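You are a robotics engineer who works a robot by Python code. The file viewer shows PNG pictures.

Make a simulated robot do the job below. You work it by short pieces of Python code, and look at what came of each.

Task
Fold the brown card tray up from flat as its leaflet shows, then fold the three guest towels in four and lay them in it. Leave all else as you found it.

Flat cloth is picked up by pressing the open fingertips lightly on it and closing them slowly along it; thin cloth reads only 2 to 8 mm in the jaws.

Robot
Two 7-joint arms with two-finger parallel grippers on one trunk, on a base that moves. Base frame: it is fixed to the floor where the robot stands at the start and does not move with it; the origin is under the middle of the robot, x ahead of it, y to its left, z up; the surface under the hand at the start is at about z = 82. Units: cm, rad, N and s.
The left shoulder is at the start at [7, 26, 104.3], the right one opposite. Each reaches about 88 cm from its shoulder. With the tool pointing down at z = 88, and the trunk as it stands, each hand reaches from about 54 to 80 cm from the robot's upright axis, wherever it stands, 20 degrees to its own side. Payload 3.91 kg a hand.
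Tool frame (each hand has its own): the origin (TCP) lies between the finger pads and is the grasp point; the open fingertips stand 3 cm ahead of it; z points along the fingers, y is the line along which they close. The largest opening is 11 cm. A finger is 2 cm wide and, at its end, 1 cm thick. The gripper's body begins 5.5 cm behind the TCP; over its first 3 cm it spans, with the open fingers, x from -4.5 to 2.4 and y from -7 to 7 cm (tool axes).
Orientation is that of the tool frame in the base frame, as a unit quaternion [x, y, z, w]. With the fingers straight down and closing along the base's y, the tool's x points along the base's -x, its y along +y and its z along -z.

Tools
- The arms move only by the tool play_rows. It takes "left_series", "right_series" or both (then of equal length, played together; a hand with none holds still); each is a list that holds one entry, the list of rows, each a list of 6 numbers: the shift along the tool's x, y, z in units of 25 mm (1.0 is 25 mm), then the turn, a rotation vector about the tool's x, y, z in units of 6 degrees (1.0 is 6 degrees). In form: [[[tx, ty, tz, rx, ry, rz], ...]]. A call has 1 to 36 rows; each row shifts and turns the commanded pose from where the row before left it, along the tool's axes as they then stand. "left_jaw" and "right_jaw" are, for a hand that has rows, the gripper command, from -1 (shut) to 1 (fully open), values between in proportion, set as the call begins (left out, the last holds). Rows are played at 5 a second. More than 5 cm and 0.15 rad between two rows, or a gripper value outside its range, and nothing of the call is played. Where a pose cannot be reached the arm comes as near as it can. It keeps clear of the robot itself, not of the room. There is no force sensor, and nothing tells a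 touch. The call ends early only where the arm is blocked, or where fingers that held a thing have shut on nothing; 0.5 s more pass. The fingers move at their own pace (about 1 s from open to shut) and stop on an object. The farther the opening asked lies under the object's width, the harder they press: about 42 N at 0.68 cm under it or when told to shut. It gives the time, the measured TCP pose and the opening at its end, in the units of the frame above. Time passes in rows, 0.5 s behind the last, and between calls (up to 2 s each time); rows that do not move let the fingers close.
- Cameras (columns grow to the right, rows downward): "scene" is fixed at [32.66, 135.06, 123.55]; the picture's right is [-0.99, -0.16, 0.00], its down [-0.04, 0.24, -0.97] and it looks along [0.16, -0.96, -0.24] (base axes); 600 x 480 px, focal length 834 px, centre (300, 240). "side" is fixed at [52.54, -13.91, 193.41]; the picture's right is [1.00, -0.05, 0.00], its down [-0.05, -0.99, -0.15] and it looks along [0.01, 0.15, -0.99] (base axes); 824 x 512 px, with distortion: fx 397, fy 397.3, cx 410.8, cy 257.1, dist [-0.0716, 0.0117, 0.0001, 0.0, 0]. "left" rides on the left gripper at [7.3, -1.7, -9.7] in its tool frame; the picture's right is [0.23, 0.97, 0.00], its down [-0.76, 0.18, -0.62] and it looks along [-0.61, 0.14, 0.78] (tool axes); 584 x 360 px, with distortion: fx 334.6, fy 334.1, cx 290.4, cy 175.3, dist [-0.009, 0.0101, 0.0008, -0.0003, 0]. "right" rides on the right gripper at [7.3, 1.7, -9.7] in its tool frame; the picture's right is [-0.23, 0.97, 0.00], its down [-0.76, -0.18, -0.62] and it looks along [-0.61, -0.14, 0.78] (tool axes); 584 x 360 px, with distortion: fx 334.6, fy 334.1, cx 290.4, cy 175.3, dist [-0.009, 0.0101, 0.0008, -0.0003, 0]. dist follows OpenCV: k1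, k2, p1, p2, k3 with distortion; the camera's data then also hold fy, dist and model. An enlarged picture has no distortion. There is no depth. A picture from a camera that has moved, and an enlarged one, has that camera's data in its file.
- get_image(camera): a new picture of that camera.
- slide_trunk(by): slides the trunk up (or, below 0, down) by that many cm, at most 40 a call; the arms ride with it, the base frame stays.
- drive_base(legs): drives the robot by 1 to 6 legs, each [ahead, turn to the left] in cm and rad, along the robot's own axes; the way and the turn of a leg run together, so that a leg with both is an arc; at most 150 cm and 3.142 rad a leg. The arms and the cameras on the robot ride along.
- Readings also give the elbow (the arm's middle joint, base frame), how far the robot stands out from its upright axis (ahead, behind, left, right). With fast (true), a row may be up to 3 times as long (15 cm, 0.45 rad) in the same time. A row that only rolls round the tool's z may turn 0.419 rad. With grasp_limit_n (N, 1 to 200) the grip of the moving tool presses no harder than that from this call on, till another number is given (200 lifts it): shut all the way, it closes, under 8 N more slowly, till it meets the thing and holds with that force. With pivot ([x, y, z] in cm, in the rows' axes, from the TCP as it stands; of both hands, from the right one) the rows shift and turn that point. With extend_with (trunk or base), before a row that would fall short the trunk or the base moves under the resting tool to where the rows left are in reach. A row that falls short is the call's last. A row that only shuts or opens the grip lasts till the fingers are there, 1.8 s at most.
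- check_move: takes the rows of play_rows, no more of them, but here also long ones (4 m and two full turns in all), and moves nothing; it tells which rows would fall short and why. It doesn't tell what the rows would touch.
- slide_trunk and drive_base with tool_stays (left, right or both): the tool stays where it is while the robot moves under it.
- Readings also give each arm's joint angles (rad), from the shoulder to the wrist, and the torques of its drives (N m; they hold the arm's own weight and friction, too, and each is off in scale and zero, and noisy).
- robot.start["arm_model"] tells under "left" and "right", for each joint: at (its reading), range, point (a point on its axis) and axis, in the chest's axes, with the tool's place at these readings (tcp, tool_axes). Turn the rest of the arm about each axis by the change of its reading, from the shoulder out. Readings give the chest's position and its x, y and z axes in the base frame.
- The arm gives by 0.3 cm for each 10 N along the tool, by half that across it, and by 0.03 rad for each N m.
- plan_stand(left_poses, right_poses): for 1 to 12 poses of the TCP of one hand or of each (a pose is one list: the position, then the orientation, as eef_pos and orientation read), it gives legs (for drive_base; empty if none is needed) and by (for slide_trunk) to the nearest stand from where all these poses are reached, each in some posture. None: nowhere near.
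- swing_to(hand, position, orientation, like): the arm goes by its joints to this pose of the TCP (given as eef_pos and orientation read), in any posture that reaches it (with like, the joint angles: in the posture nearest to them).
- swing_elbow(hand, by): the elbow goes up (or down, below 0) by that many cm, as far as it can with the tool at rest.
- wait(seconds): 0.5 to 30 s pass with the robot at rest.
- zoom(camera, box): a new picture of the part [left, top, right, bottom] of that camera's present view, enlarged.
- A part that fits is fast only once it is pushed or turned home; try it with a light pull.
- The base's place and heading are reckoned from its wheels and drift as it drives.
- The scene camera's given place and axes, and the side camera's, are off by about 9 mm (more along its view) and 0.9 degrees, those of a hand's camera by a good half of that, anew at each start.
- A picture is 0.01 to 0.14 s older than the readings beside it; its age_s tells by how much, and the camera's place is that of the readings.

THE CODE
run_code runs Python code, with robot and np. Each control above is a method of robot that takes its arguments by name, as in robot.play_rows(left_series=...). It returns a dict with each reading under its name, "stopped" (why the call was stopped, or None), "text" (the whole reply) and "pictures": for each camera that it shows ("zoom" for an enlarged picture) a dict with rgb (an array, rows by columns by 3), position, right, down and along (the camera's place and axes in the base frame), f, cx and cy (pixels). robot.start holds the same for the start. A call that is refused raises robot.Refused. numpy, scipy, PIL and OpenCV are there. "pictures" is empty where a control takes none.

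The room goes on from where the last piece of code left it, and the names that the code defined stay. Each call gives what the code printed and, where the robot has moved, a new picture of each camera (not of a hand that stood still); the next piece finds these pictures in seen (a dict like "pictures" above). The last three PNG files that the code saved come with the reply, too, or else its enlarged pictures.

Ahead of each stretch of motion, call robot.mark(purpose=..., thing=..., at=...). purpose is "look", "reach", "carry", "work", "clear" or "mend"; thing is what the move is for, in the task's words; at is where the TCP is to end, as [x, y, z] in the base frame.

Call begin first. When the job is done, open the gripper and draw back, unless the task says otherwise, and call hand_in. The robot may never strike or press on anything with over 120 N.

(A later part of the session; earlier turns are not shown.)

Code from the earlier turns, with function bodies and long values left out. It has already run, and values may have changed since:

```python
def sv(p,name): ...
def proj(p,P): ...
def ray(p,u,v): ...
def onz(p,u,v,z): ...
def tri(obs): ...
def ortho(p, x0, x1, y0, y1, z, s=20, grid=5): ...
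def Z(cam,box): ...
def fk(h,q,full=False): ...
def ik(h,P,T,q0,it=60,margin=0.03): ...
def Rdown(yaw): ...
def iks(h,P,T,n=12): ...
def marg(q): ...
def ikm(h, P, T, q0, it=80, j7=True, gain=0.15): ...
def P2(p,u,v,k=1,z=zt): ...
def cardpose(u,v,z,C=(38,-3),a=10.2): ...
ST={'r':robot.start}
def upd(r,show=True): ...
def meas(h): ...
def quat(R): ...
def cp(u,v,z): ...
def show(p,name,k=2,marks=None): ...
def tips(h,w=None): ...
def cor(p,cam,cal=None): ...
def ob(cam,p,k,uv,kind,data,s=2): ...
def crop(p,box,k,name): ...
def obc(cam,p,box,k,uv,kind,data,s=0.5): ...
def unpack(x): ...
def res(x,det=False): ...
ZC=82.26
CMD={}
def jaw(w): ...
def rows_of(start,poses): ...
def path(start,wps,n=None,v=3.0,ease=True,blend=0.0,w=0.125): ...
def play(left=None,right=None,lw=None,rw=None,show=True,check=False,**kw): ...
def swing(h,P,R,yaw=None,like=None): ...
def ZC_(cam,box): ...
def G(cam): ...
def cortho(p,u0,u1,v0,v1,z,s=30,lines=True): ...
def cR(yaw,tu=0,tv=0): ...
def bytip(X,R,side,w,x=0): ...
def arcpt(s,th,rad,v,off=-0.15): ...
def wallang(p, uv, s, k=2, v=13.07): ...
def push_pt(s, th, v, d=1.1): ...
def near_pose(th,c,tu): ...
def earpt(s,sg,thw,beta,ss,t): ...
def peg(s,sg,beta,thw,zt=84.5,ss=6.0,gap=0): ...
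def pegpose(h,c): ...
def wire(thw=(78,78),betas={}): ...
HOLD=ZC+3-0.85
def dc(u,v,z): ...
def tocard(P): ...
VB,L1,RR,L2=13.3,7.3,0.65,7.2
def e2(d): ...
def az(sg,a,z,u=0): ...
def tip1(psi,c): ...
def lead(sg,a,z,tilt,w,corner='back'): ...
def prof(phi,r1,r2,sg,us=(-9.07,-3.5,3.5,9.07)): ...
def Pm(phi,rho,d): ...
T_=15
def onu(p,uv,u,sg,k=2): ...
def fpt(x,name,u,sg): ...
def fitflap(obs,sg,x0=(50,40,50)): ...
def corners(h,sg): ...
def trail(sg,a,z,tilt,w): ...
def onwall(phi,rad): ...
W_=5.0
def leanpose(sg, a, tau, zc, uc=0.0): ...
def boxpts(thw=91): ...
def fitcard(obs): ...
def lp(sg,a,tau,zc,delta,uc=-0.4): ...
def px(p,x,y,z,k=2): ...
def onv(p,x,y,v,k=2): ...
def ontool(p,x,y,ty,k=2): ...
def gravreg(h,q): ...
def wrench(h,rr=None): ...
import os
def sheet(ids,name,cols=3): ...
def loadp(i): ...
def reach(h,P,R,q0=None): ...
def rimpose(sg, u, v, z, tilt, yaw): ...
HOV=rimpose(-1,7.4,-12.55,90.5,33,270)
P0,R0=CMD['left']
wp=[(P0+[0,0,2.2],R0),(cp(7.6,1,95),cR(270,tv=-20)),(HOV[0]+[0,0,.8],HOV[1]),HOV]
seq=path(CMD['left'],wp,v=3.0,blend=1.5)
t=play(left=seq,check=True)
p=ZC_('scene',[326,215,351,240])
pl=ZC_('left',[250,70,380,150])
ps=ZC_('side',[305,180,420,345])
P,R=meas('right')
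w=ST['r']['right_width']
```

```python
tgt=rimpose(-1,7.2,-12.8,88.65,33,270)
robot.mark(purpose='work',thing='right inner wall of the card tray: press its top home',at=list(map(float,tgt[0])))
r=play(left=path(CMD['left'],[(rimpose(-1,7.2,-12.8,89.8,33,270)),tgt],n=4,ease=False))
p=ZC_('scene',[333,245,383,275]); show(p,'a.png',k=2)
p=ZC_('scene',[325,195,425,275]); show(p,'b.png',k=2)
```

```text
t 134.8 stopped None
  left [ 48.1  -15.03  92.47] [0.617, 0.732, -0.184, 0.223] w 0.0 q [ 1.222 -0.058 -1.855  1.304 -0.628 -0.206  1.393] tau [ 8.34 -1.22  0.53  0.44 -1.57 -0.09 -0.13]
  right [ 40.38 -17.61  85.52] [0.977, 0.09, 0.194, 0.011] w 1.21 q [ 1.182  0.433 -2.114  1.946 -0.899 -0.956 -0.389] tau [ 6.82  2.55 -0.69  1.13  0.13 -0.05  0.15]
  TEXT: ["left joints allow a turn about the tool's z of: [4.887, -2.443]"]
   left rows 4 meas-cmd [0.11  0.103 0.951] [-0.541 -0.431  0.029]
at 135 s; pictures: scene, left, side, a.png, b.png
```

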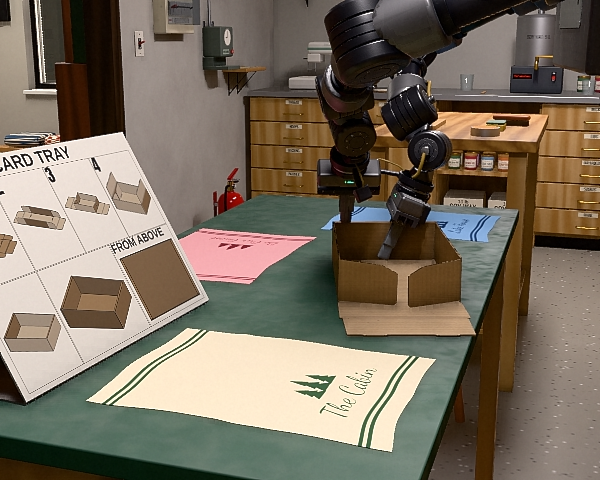

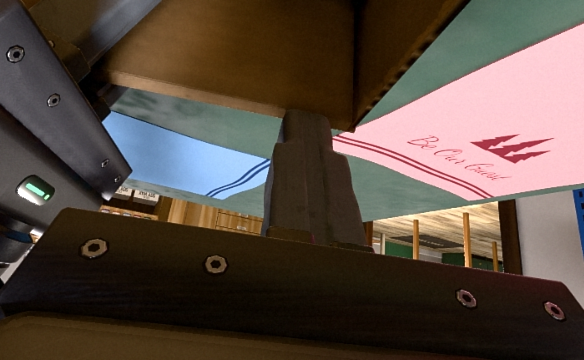

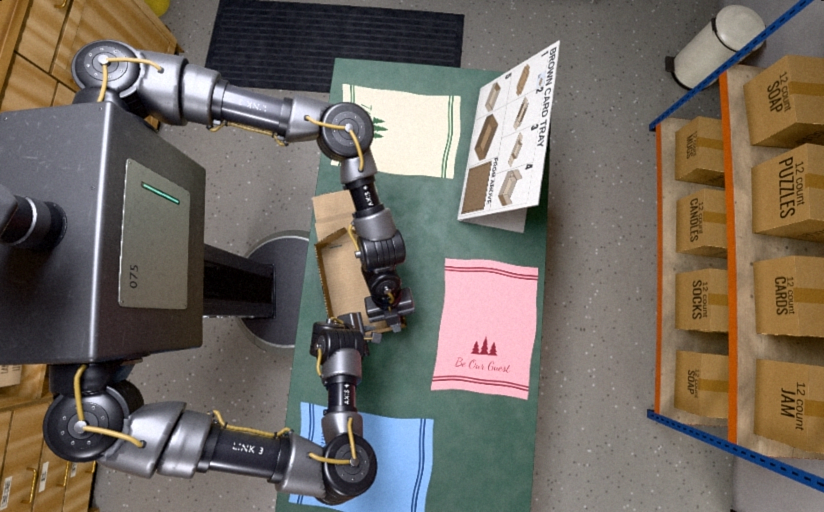

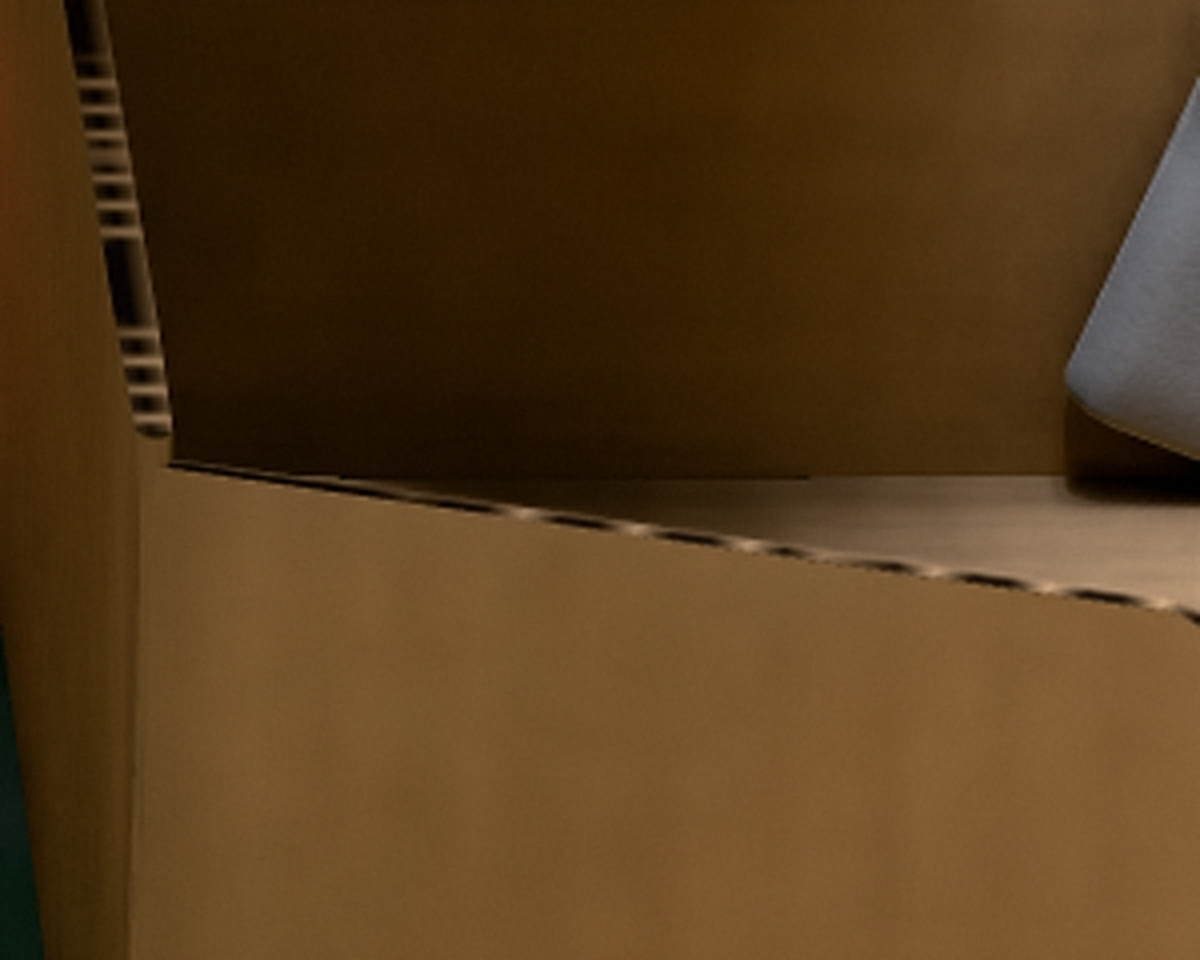

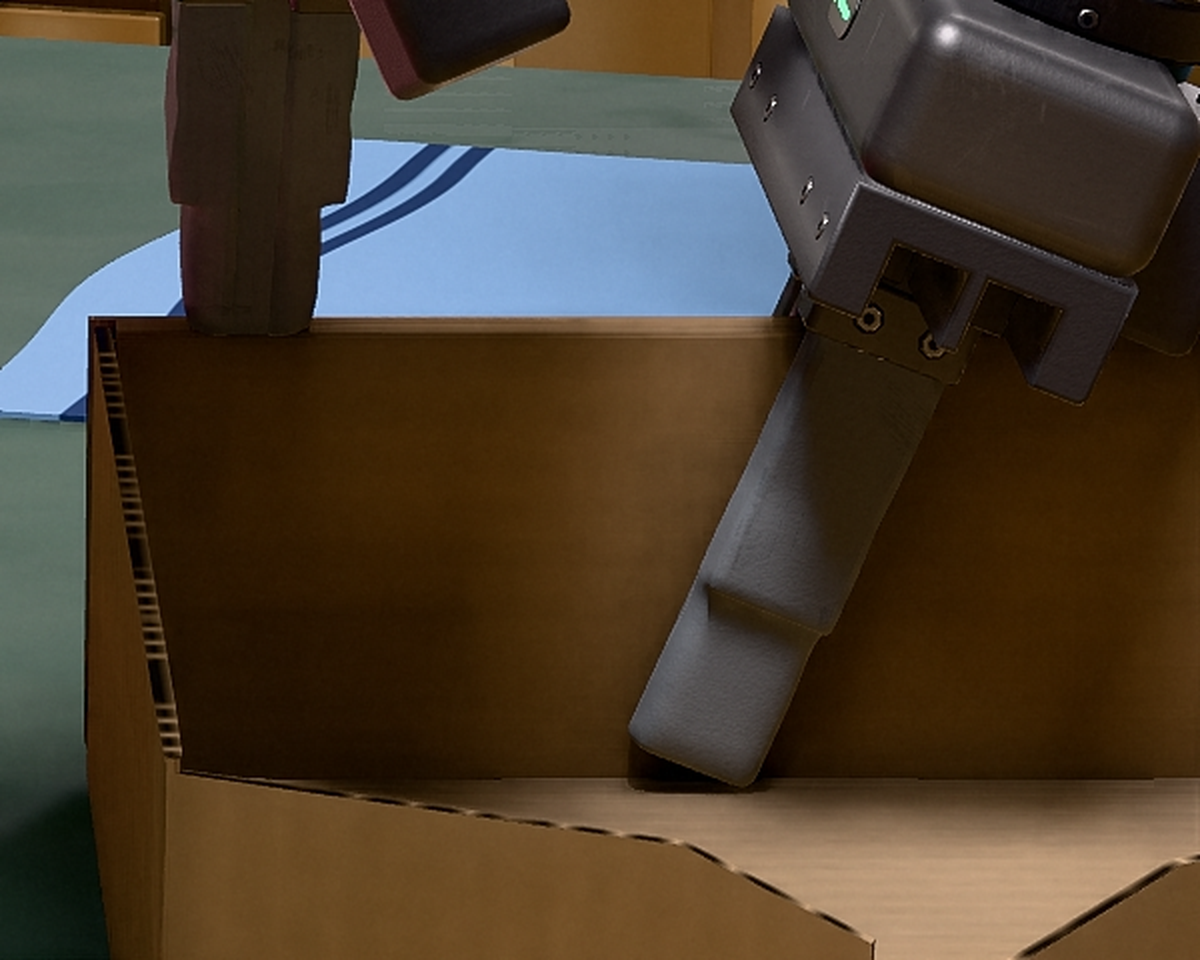

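```python
Rt=lp(-1,-.2,18,6.2,1.5)
Lt=rimpose(-1,7.2,-12.0,91.2,31,270)
robot.mark(purpose='clear',thing='right end wall of the card tray',at=list(map(float,Rt[0])))
r=play(left=path(CMD['left'],[rimpose(-1,7.2,-12.8,89.9,33,270),Lt],n=5,ease=False),right=path(CMD['right'],[lp(-1,-.2,23,3.9,3),Rt],n=5,ease=False),rw=3.5,grasp_limit_n=200)
p=ZC_('scene',[325,205,465,275]); show(p,'a.png',k=2)
p=ZC_('scene',[390,245,440,275]); show(p,'b.png',k=2)
```

```text
t 136.7 stopped None
  left [ 47.84 -14.5   93.99] [0.621, 0.737, -0.172, 0.204] w 0.0 q [ 1.274 -0.054 -1.854  1.372 -0.698 -0.22   1.473] tau [15.98 -1.42  8.76  1.55  1.08  0.01 -0.04]
  right [ 40.69 -17.7   88.28] [0.984, 0.086, 0.157, 0.004] w 3.5 q [ 1.251  0.433 -2.066  2.009 -1.049 -0.836 -0.253] tau [17.73  1.78  5.82  5.22  0.13 -0.47  0.02]
  TEXT: ["left joints allow a turn about the tool's z of: [4.887, -2.269]", "right joints allow a turn about the tool's z of: [3.316, -2.793]"]
   left rows 5 meas-cmd [-0.027 -0.074 -0.11 ] [ 0.046  0.017 -0.053]
   right rows 5 meas-cmd [-0.023 -0.048 -0.04 ] [-0.497 -0.046 -0.142]
at 137 s; pictures: scene, right, left, side, a.png, b.png
```

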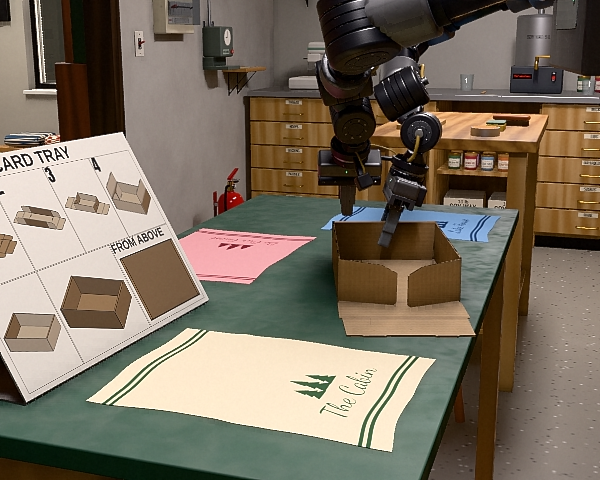

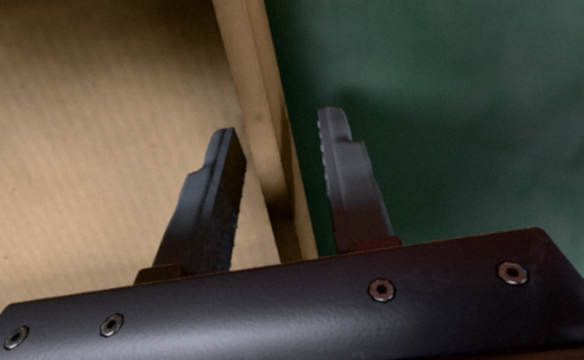

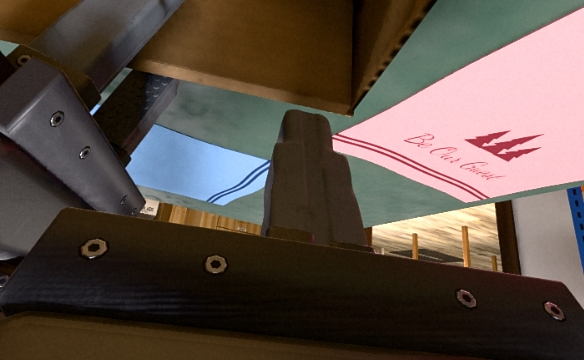

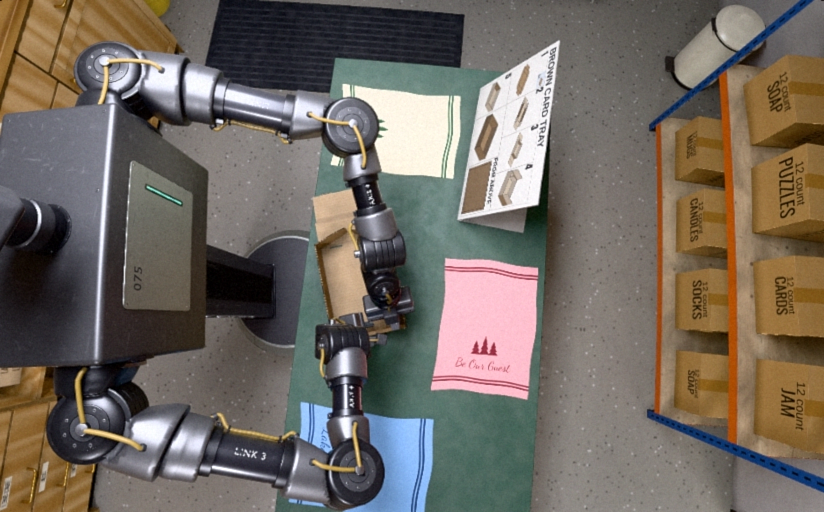

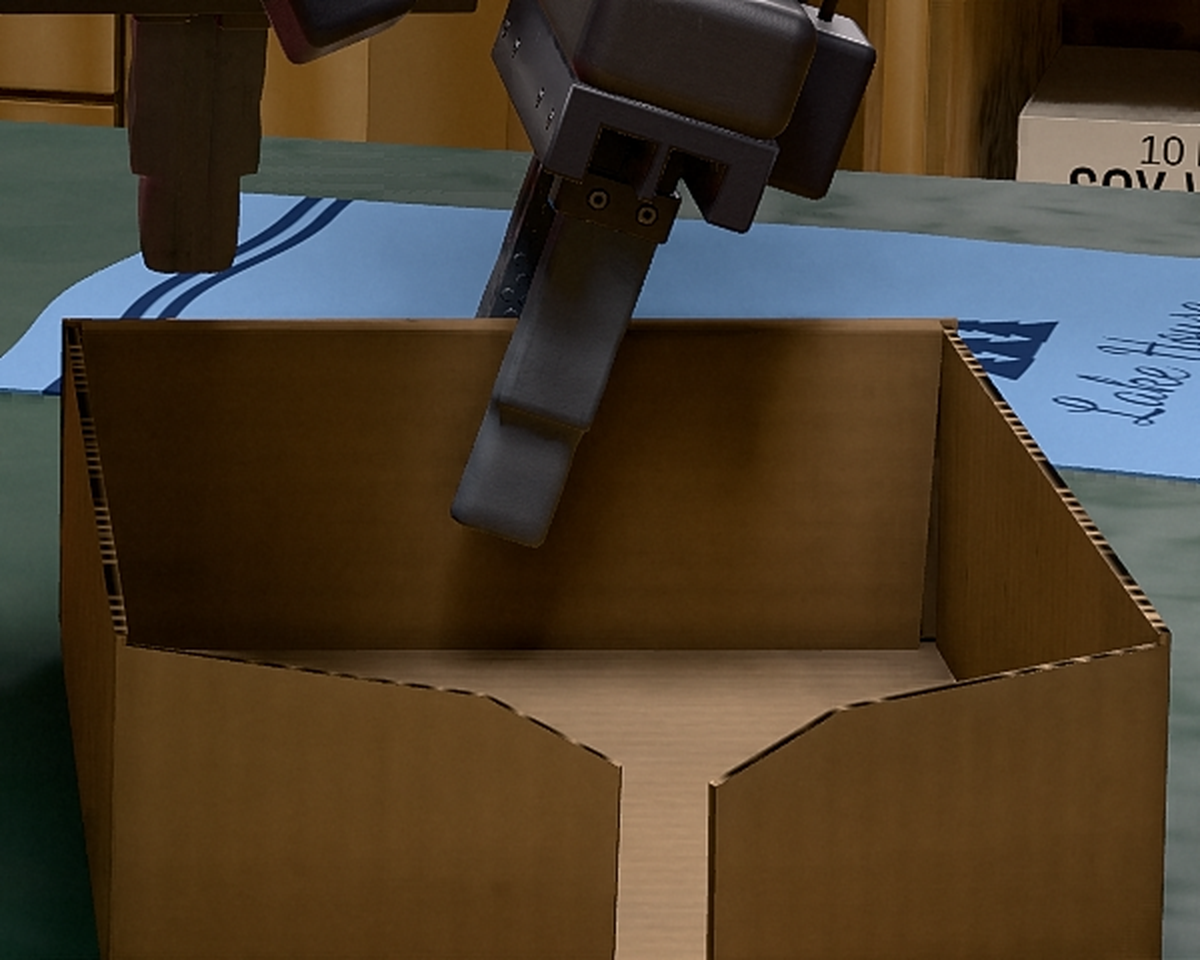

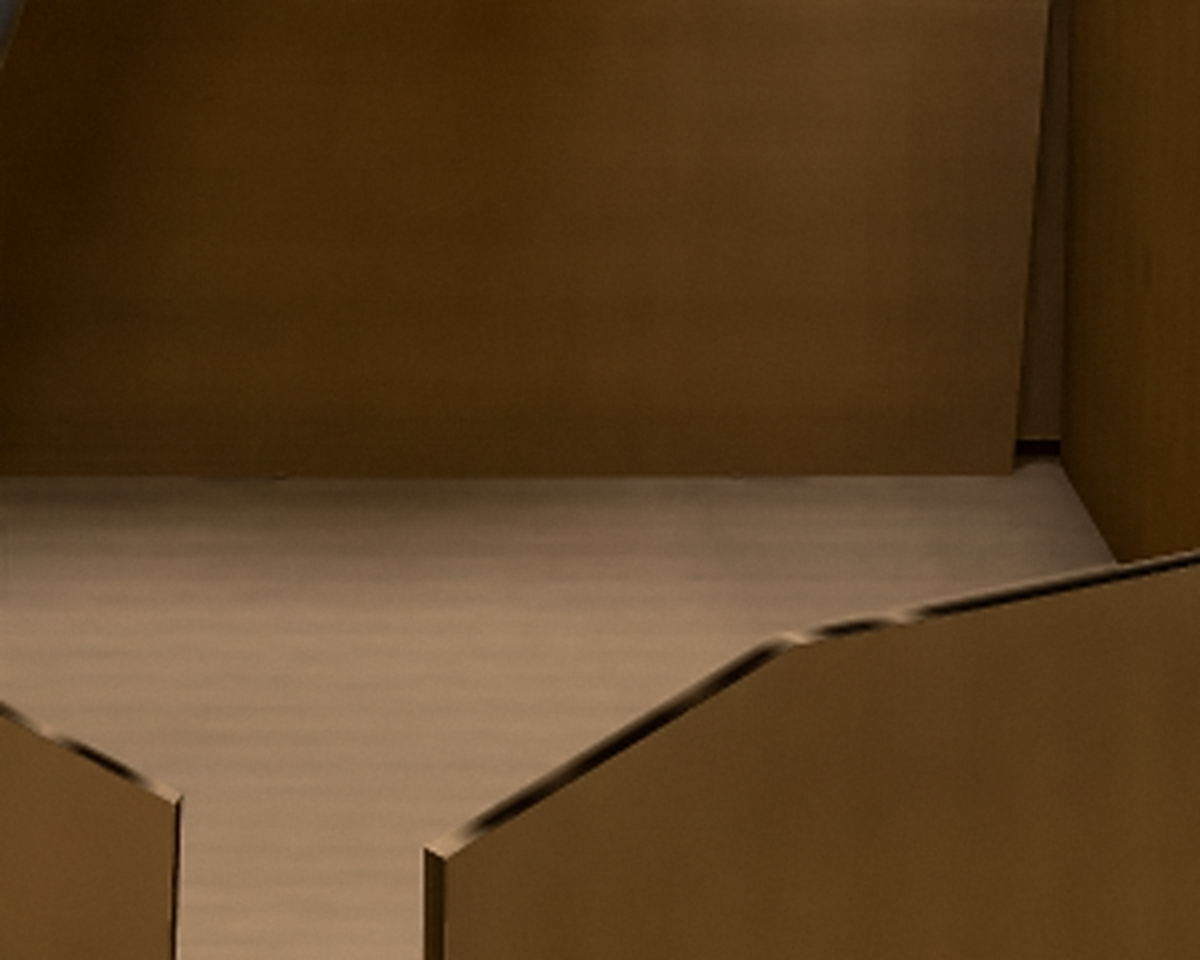

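```python
print(W_, T_ if np.size(T_)<20 else np.shape(T_), HOLD, VB, RR, L1, L2)
zs=[int(f.split('_')[0]) for f in sorted(os.listdir('pics')) if f.endswith('zoom.png')]; print([z for z in zs if 95<z<163])
ids=[z for z in zs if 100<z<163][-18:]
sheet(ids[:9],'a.png'); sheet(ids[9:],'b.png')
ps=ZC_('side',[305,180,420,345]); show(ps,'c.png',k=2)
```

```text
5.0 15 84.41000000000001 13.3 0.65 7.3 7.2
[97, 98, 103, 110, 116, 127, 131, 136, 140, 141, 145, 146, 148, 149, 150, 154, 158, 159]
at 137 s; pictures: a.png, b.png, c.png
```

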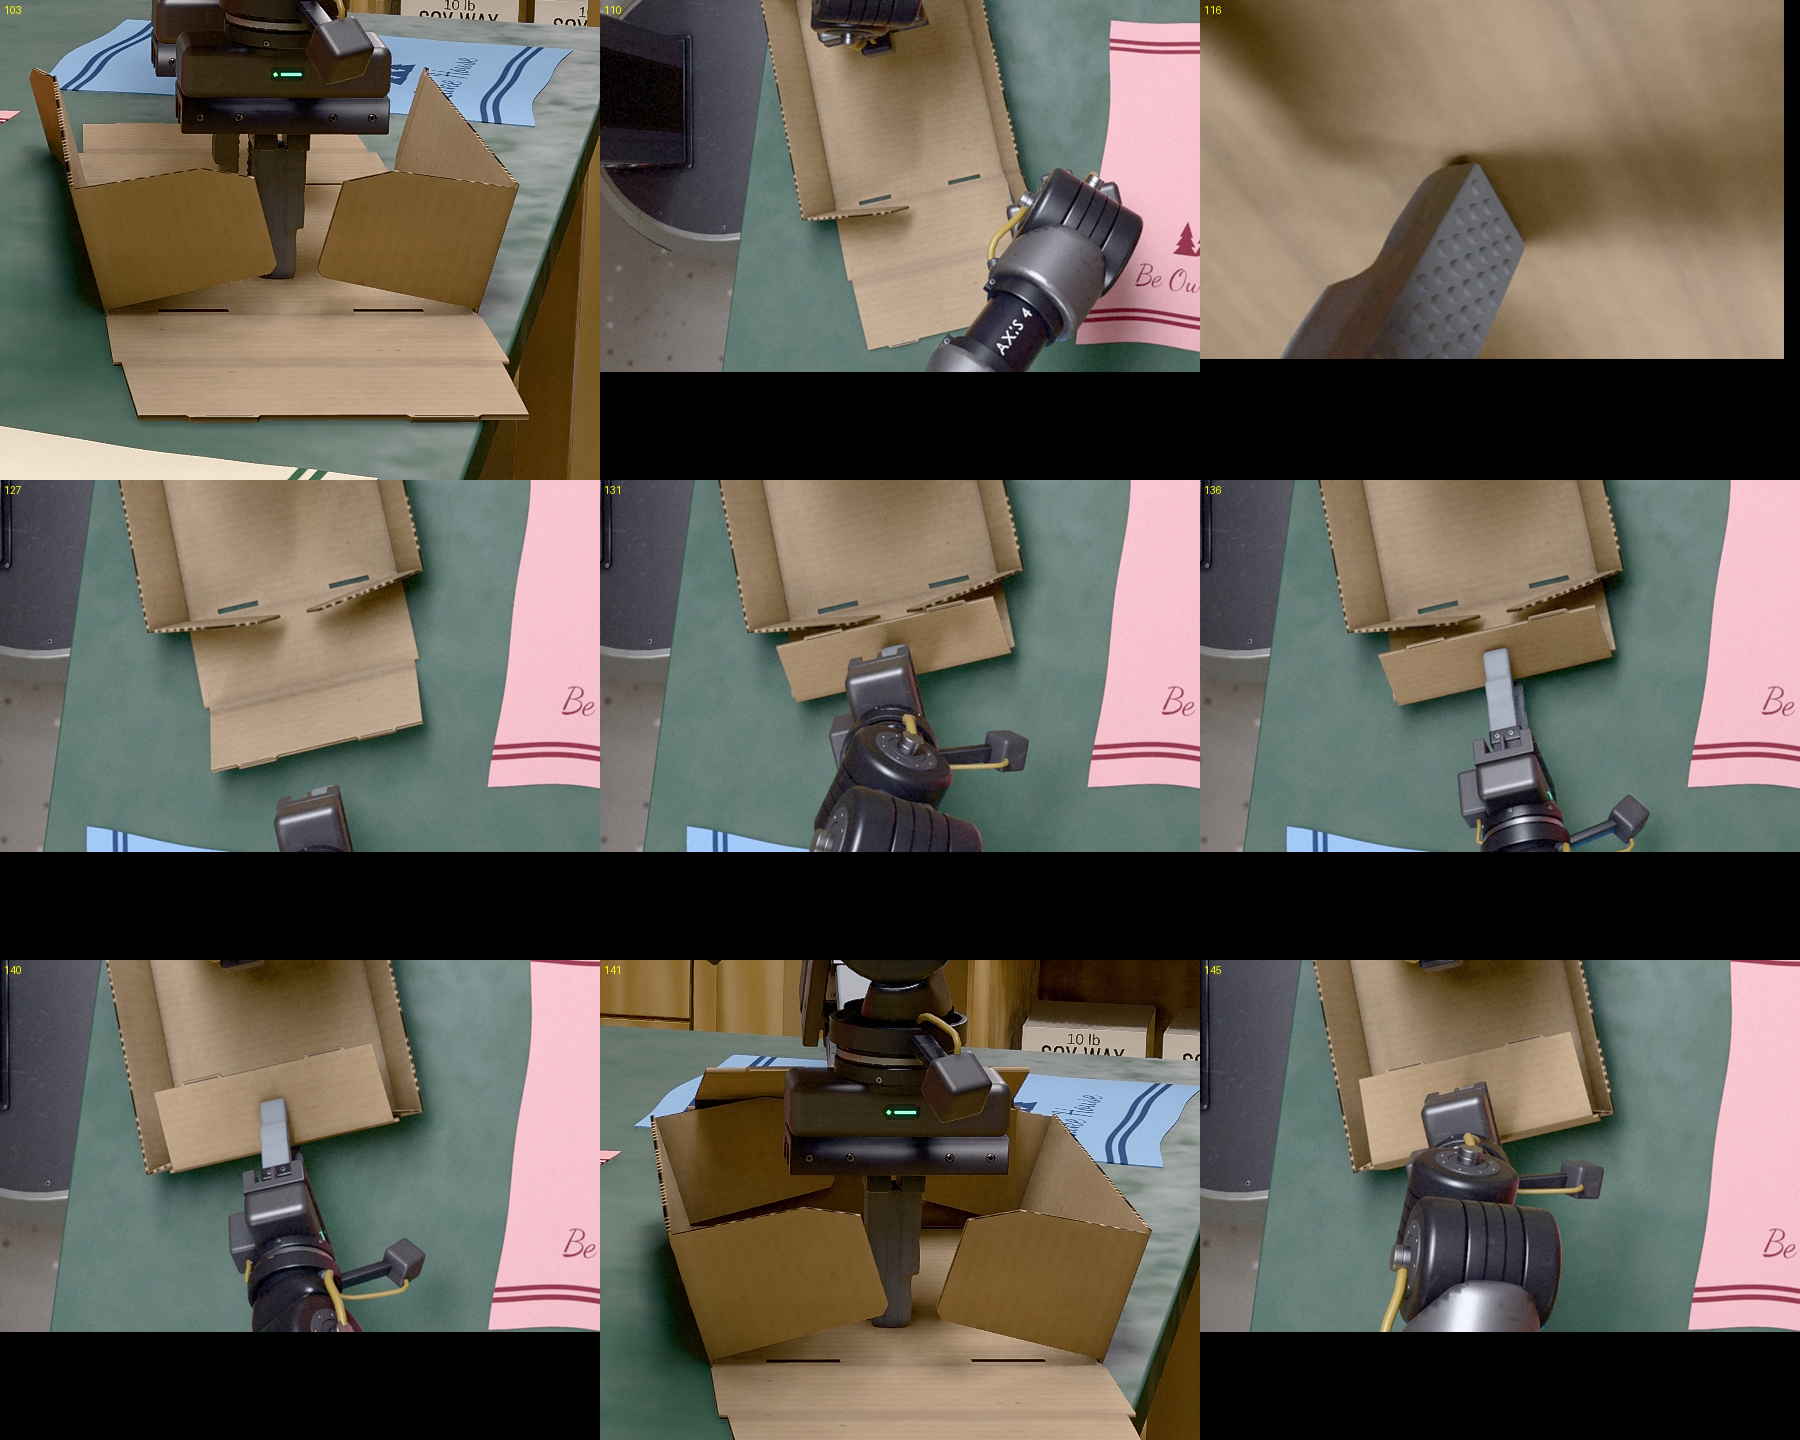

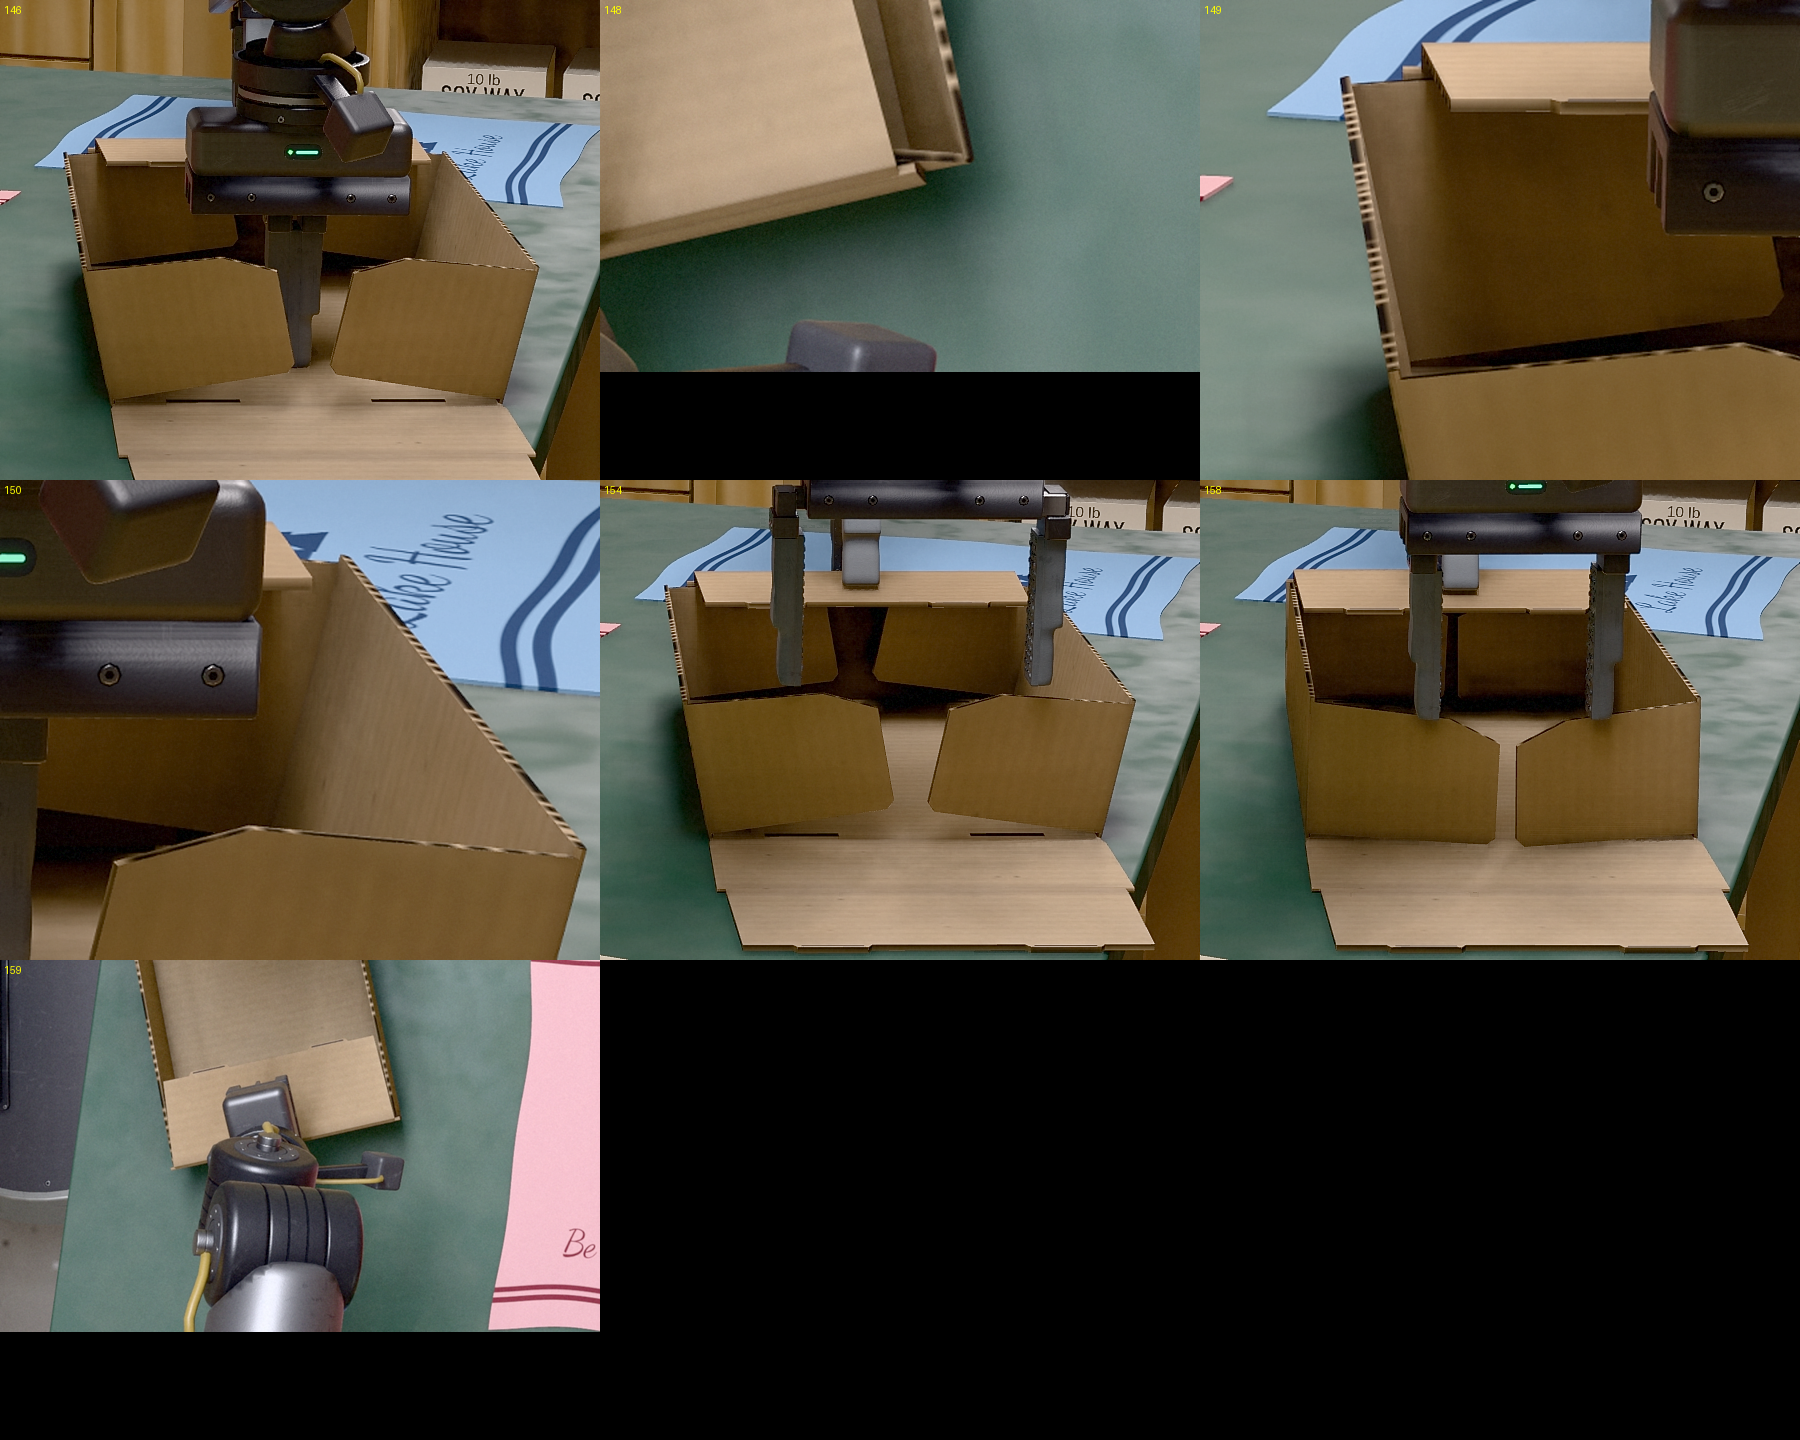

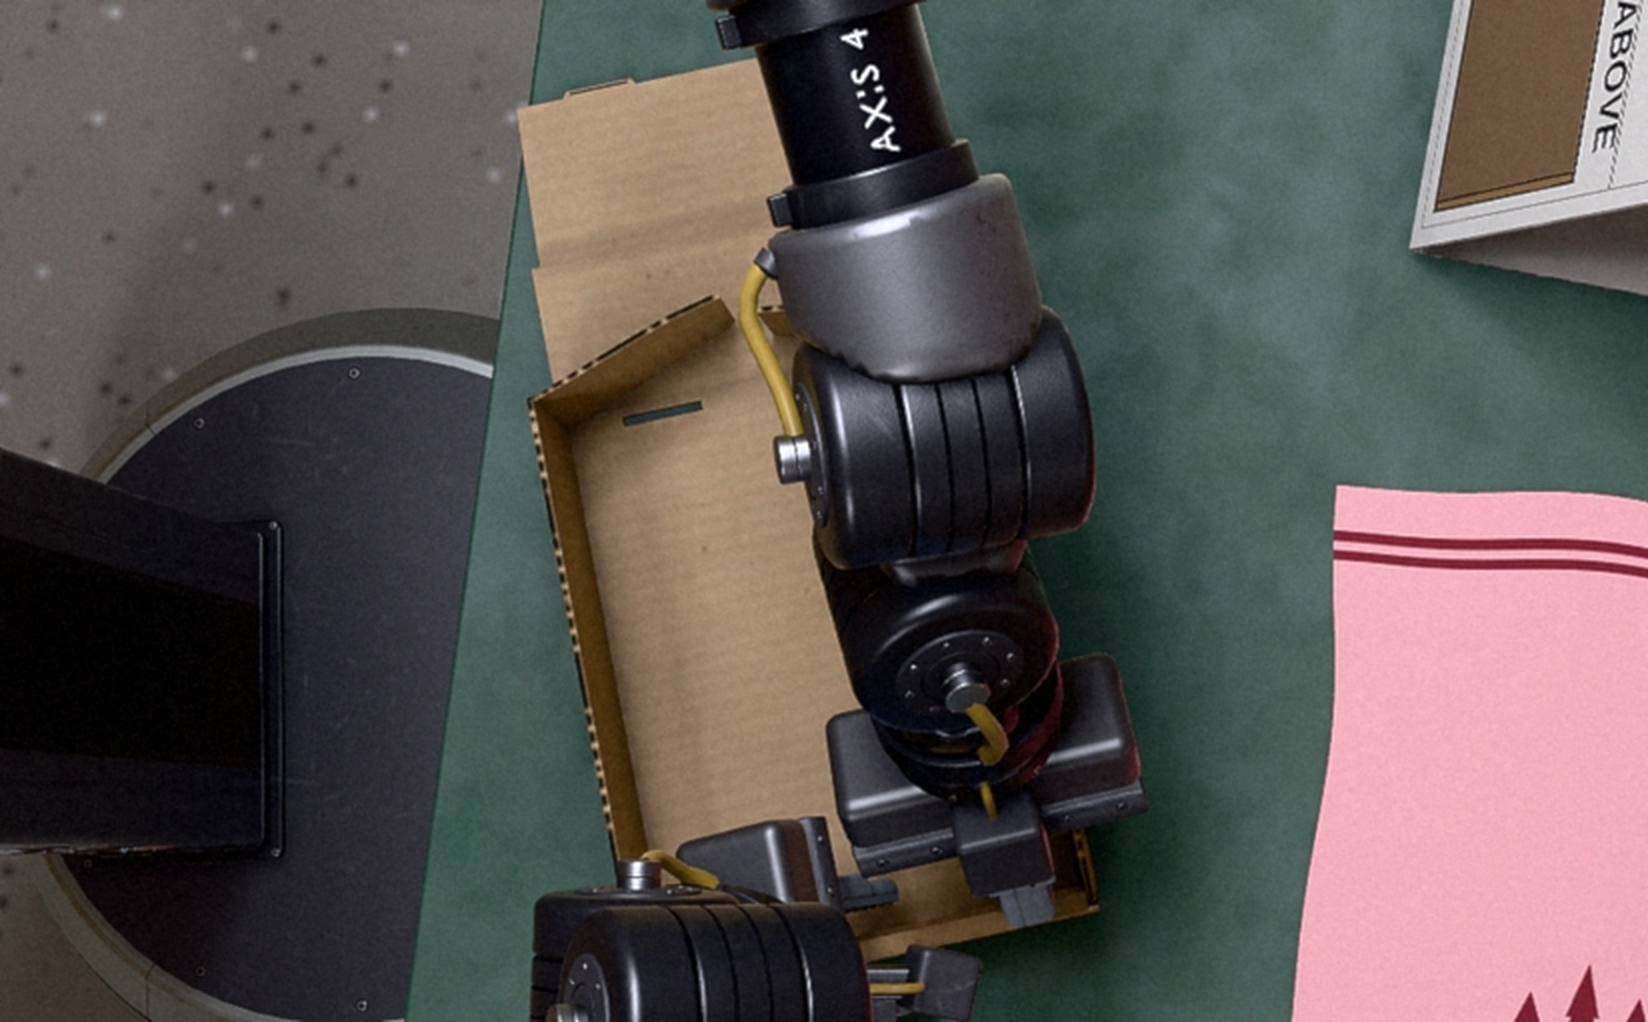

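```python
ps=ZC_('side',[305,185,385,250]); show(ps,'a.png',k=2,marks=[cp(-9.07,28.45,ZC),cp(-6.96,12.47,ZC),cp(-3.3,12.47,ZC),cp(-9.8,20.6,ZC)])
pq=ZC_('scene',[330,255,480,345]); show(pq,'b.png',k=2,marks=[cp(-9.07,28.45,ZC),cp(9.07,28.45,ZC),cp(9.8,20.6,ZC),cp(-9.8,20.6,ZC)])
pr=ZC_('side',[370,305,420,345]); show(pr,'c.png',k=2,marks=[cp(9.8,-13.45,89.4)])
```

```text
at 137 s; pictures: a.png, b.png, c.png
```

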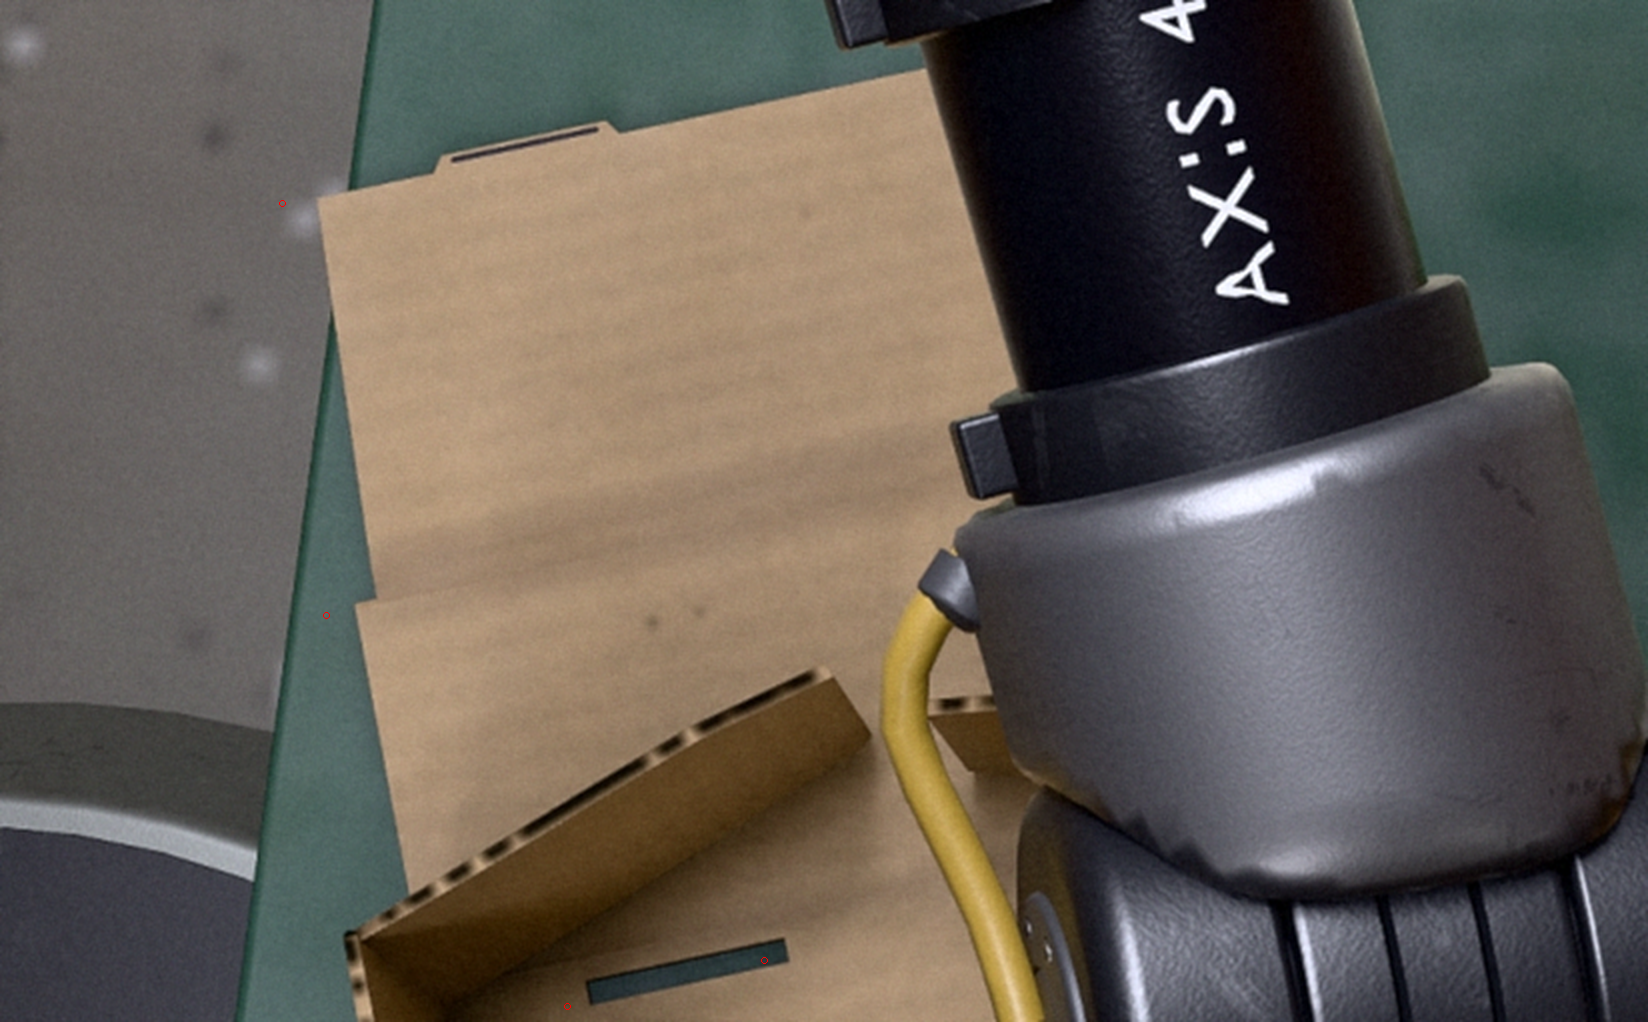

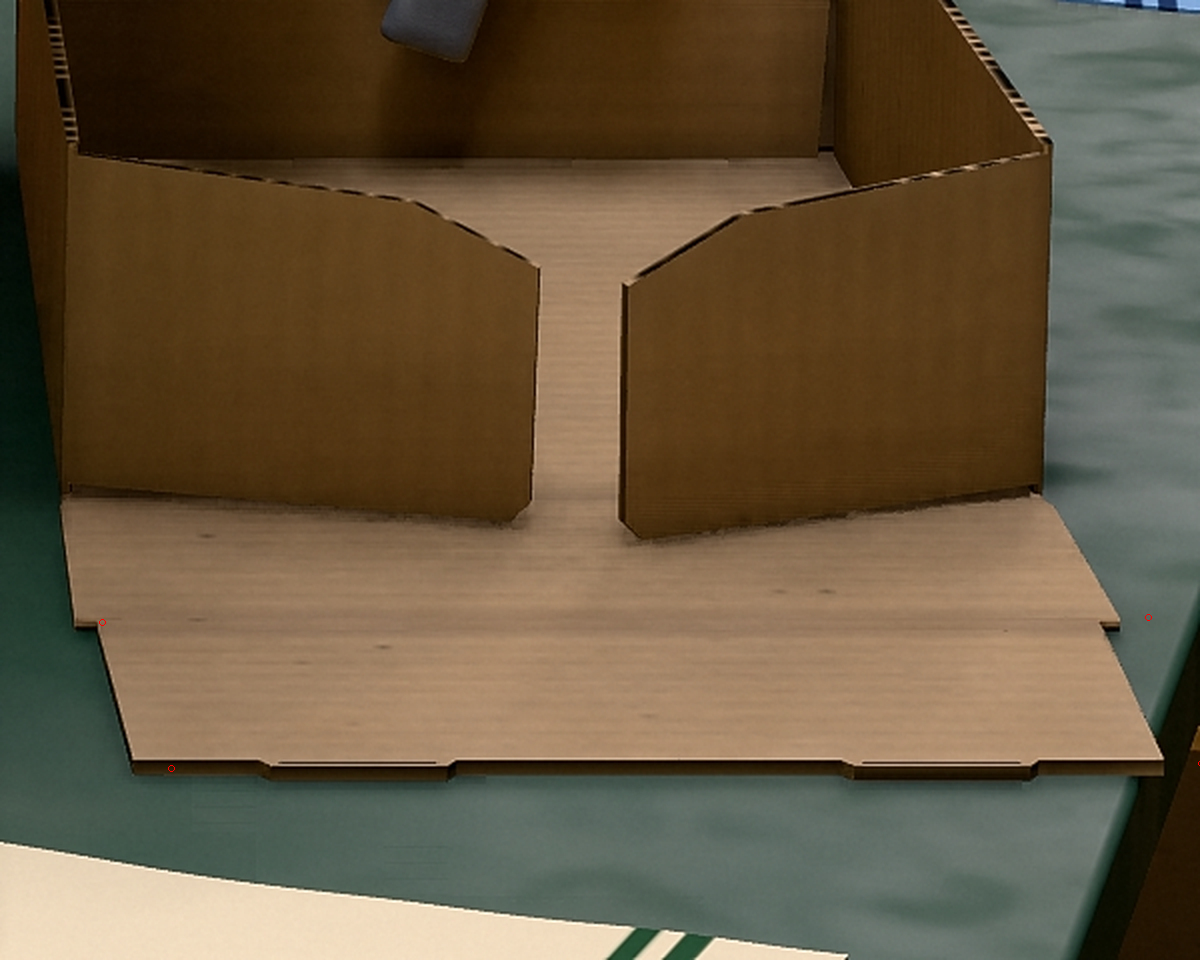

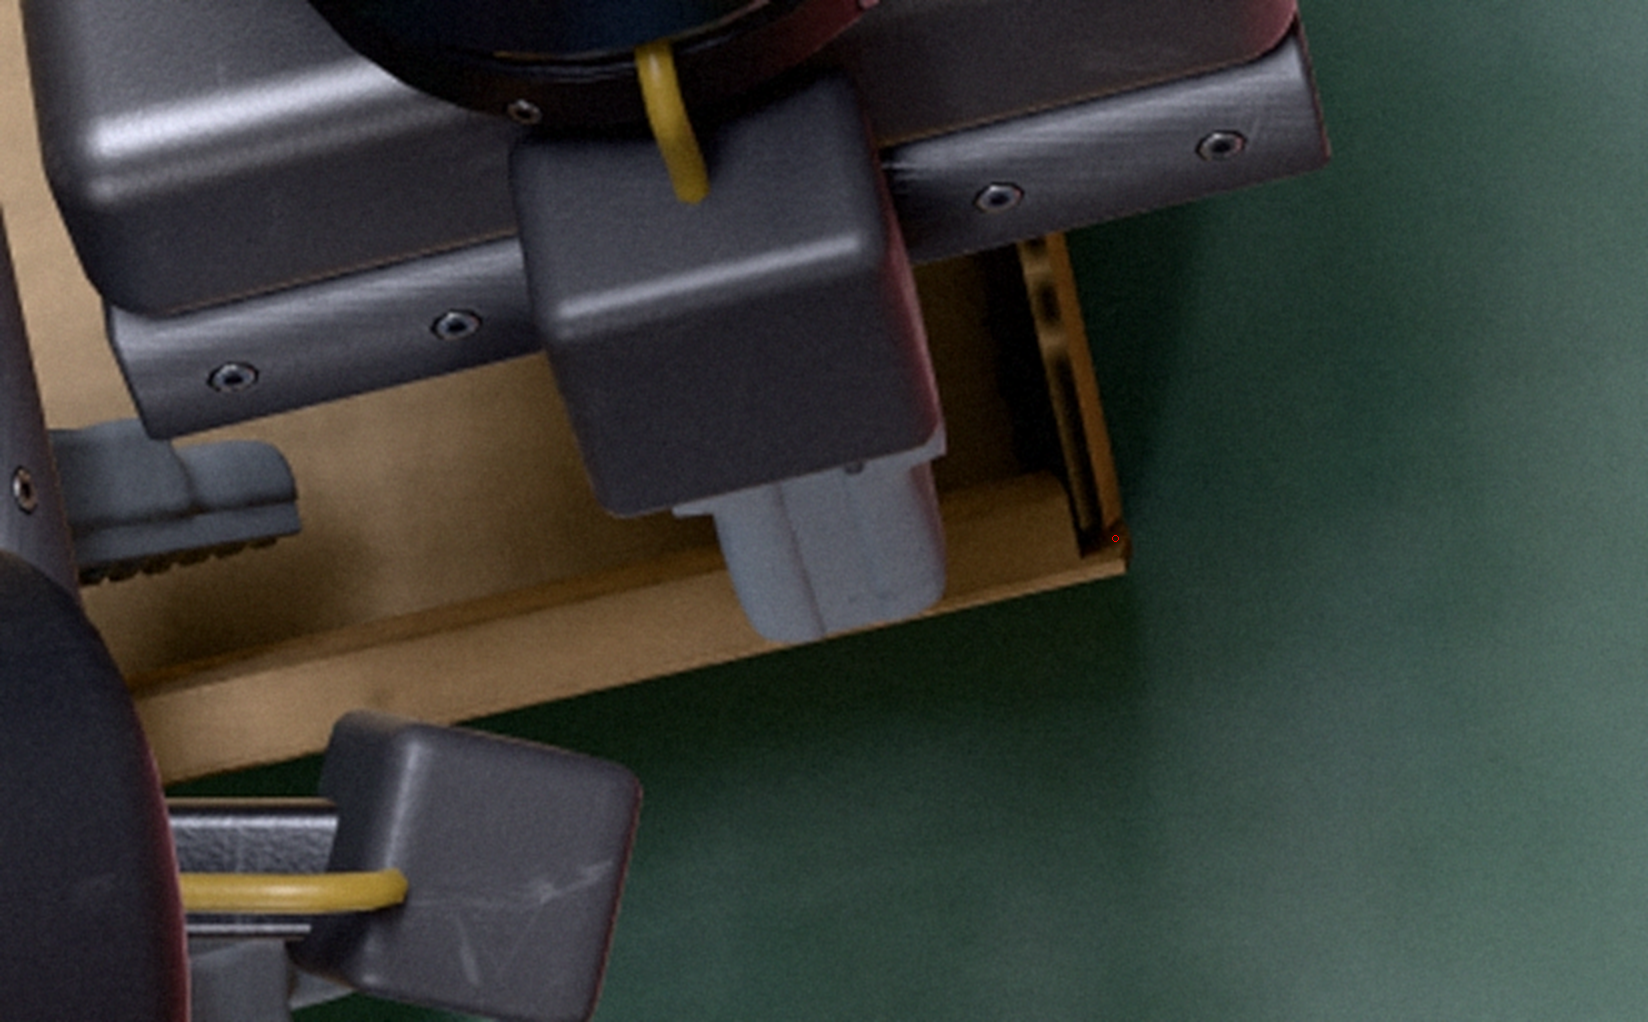

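```python
fitcard([(ps,(318,198),(-9.07,28.45,ZC)),(ps,(591,1005),(-6.96,12.47,ZC)),(ps,(790,961),(-3.3,12.47,ZC)),(pq,(133,761),(9.07,28.45,ZC)),(pq,(1163,759),(-9.07,28.45,ZC)),(pr,(1126,572),(9.8,-13.55,89.4))])
for n,p,x,y,z in [('tip edge',ps,925,69,ZC),('tip corner',ps,318,198,ZC),('near ear tip top',ps,826,672,87.65),('near ear hinge',ps,355,935,89.3),('near ear bottom',ps,871,736,82.7),('far ear tip',ps,931,707,87.65),('tab',ps,620,133,ZC)]: print(n,tocard(px(p,x,y,z)))
def keep(a,z,tilt=30,u=0,yaw=90):
    # right hand, fingers leaning toward the left end; lowest edge of the fingertips at (a,z)
    R=cR(yaw,tv=tilt); return (az(1,a,z,u)+[0,0,.4]-R@np.array([.6,0,2.6]),R)
def outer(a,z,tilt,w,u=0):
    P,R=trail(1,a,z,tilt,w); return (P+dc(u,0,0),R)
print(cR(90,tv=30),cR(180,tv=-4))
q=np.array(ST['r']['right_joint angles']); q[6]+=1.5
for a,z in ((3.2,8),(2.8,5.8),(-3,3.5),(-8.4,-.6)): P,R=keep(a,z); print(a,z,tocard(P),*reach('right',P,R,q))
P,R=outer(15.75,-.15,3,7); q=np.array(ST['r']['left_joint angles']); q[6]=0.3; print(P,*reach('left',P,R,q))
```

```text
[39.149 -4.795  8.99 ] 0.06867755377200369
tip edge [ 2.389 28.423 82.26 ]
tip corner [-9.065 28.443 82.26 ]
near ear tip top [-0.961 16.199 87.65 ]
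near ear hinge [-9.474 13.026 89.3  ]
near ear bottom [-0.99  16.132 82.7  ]
far ear tip [ 0.701 15.191 87.65 ]
tab [-3.371 28.448 82.26 ]
[[ 0.135 -0.988 -0.078]
 [-0.855 -0.156  0.494]
 [-0.5    0.    -0.866]] [[ 0.988  0.156  0.011]
 [ 0.156 -0.985 -0.069]
 [ 0.     0.07  -0.998]]
3.2 8 [ 0.    15.72  93.072] [ 1.153  0.066 -1.766  1.693 -0.847 -0.332  1.26 ] 2.166675261112105e-06 [1.814 0.468 0.8   0.82  0.619 1.676 1.742]
2.8 5.8 [-0.    15.32  90.872] [ 1.11   0.075 -1.779  1.649 -0.813 -0.335  1.193] 4.792413600188276e-06 [1.857 0.477 0.787 0.865 0.653 1.673 1.809]
-3 3.5 [-0.     9.52  88.572] [ 1.067  0.222 -1.776  1.69  -0.776 -0.321  1.068] 4.386718008702287e-06 [1.9   0.623 0.789 0.824 0.69  1.687 1.934]
-8.4 -0.6 [ 0.     4.12  84.472] [ 0.979  0.342 -1.755  1.636 -0.726 -0.279  0.877] 3.5423362847389785e-09 [1.988 0.743 0.81  0.877 0.74  1.728 2.125]
[35.131 20.601 85.149] [ 1.167  0.553 -2.014  1.961 -1.005 -0.554 -0.105] 4.355703393091977e-06 [1.8   0.954 0.552 0.552 0.461 1.453 2.897]
at 137 s; pictures: none, as the robot has not moved
```

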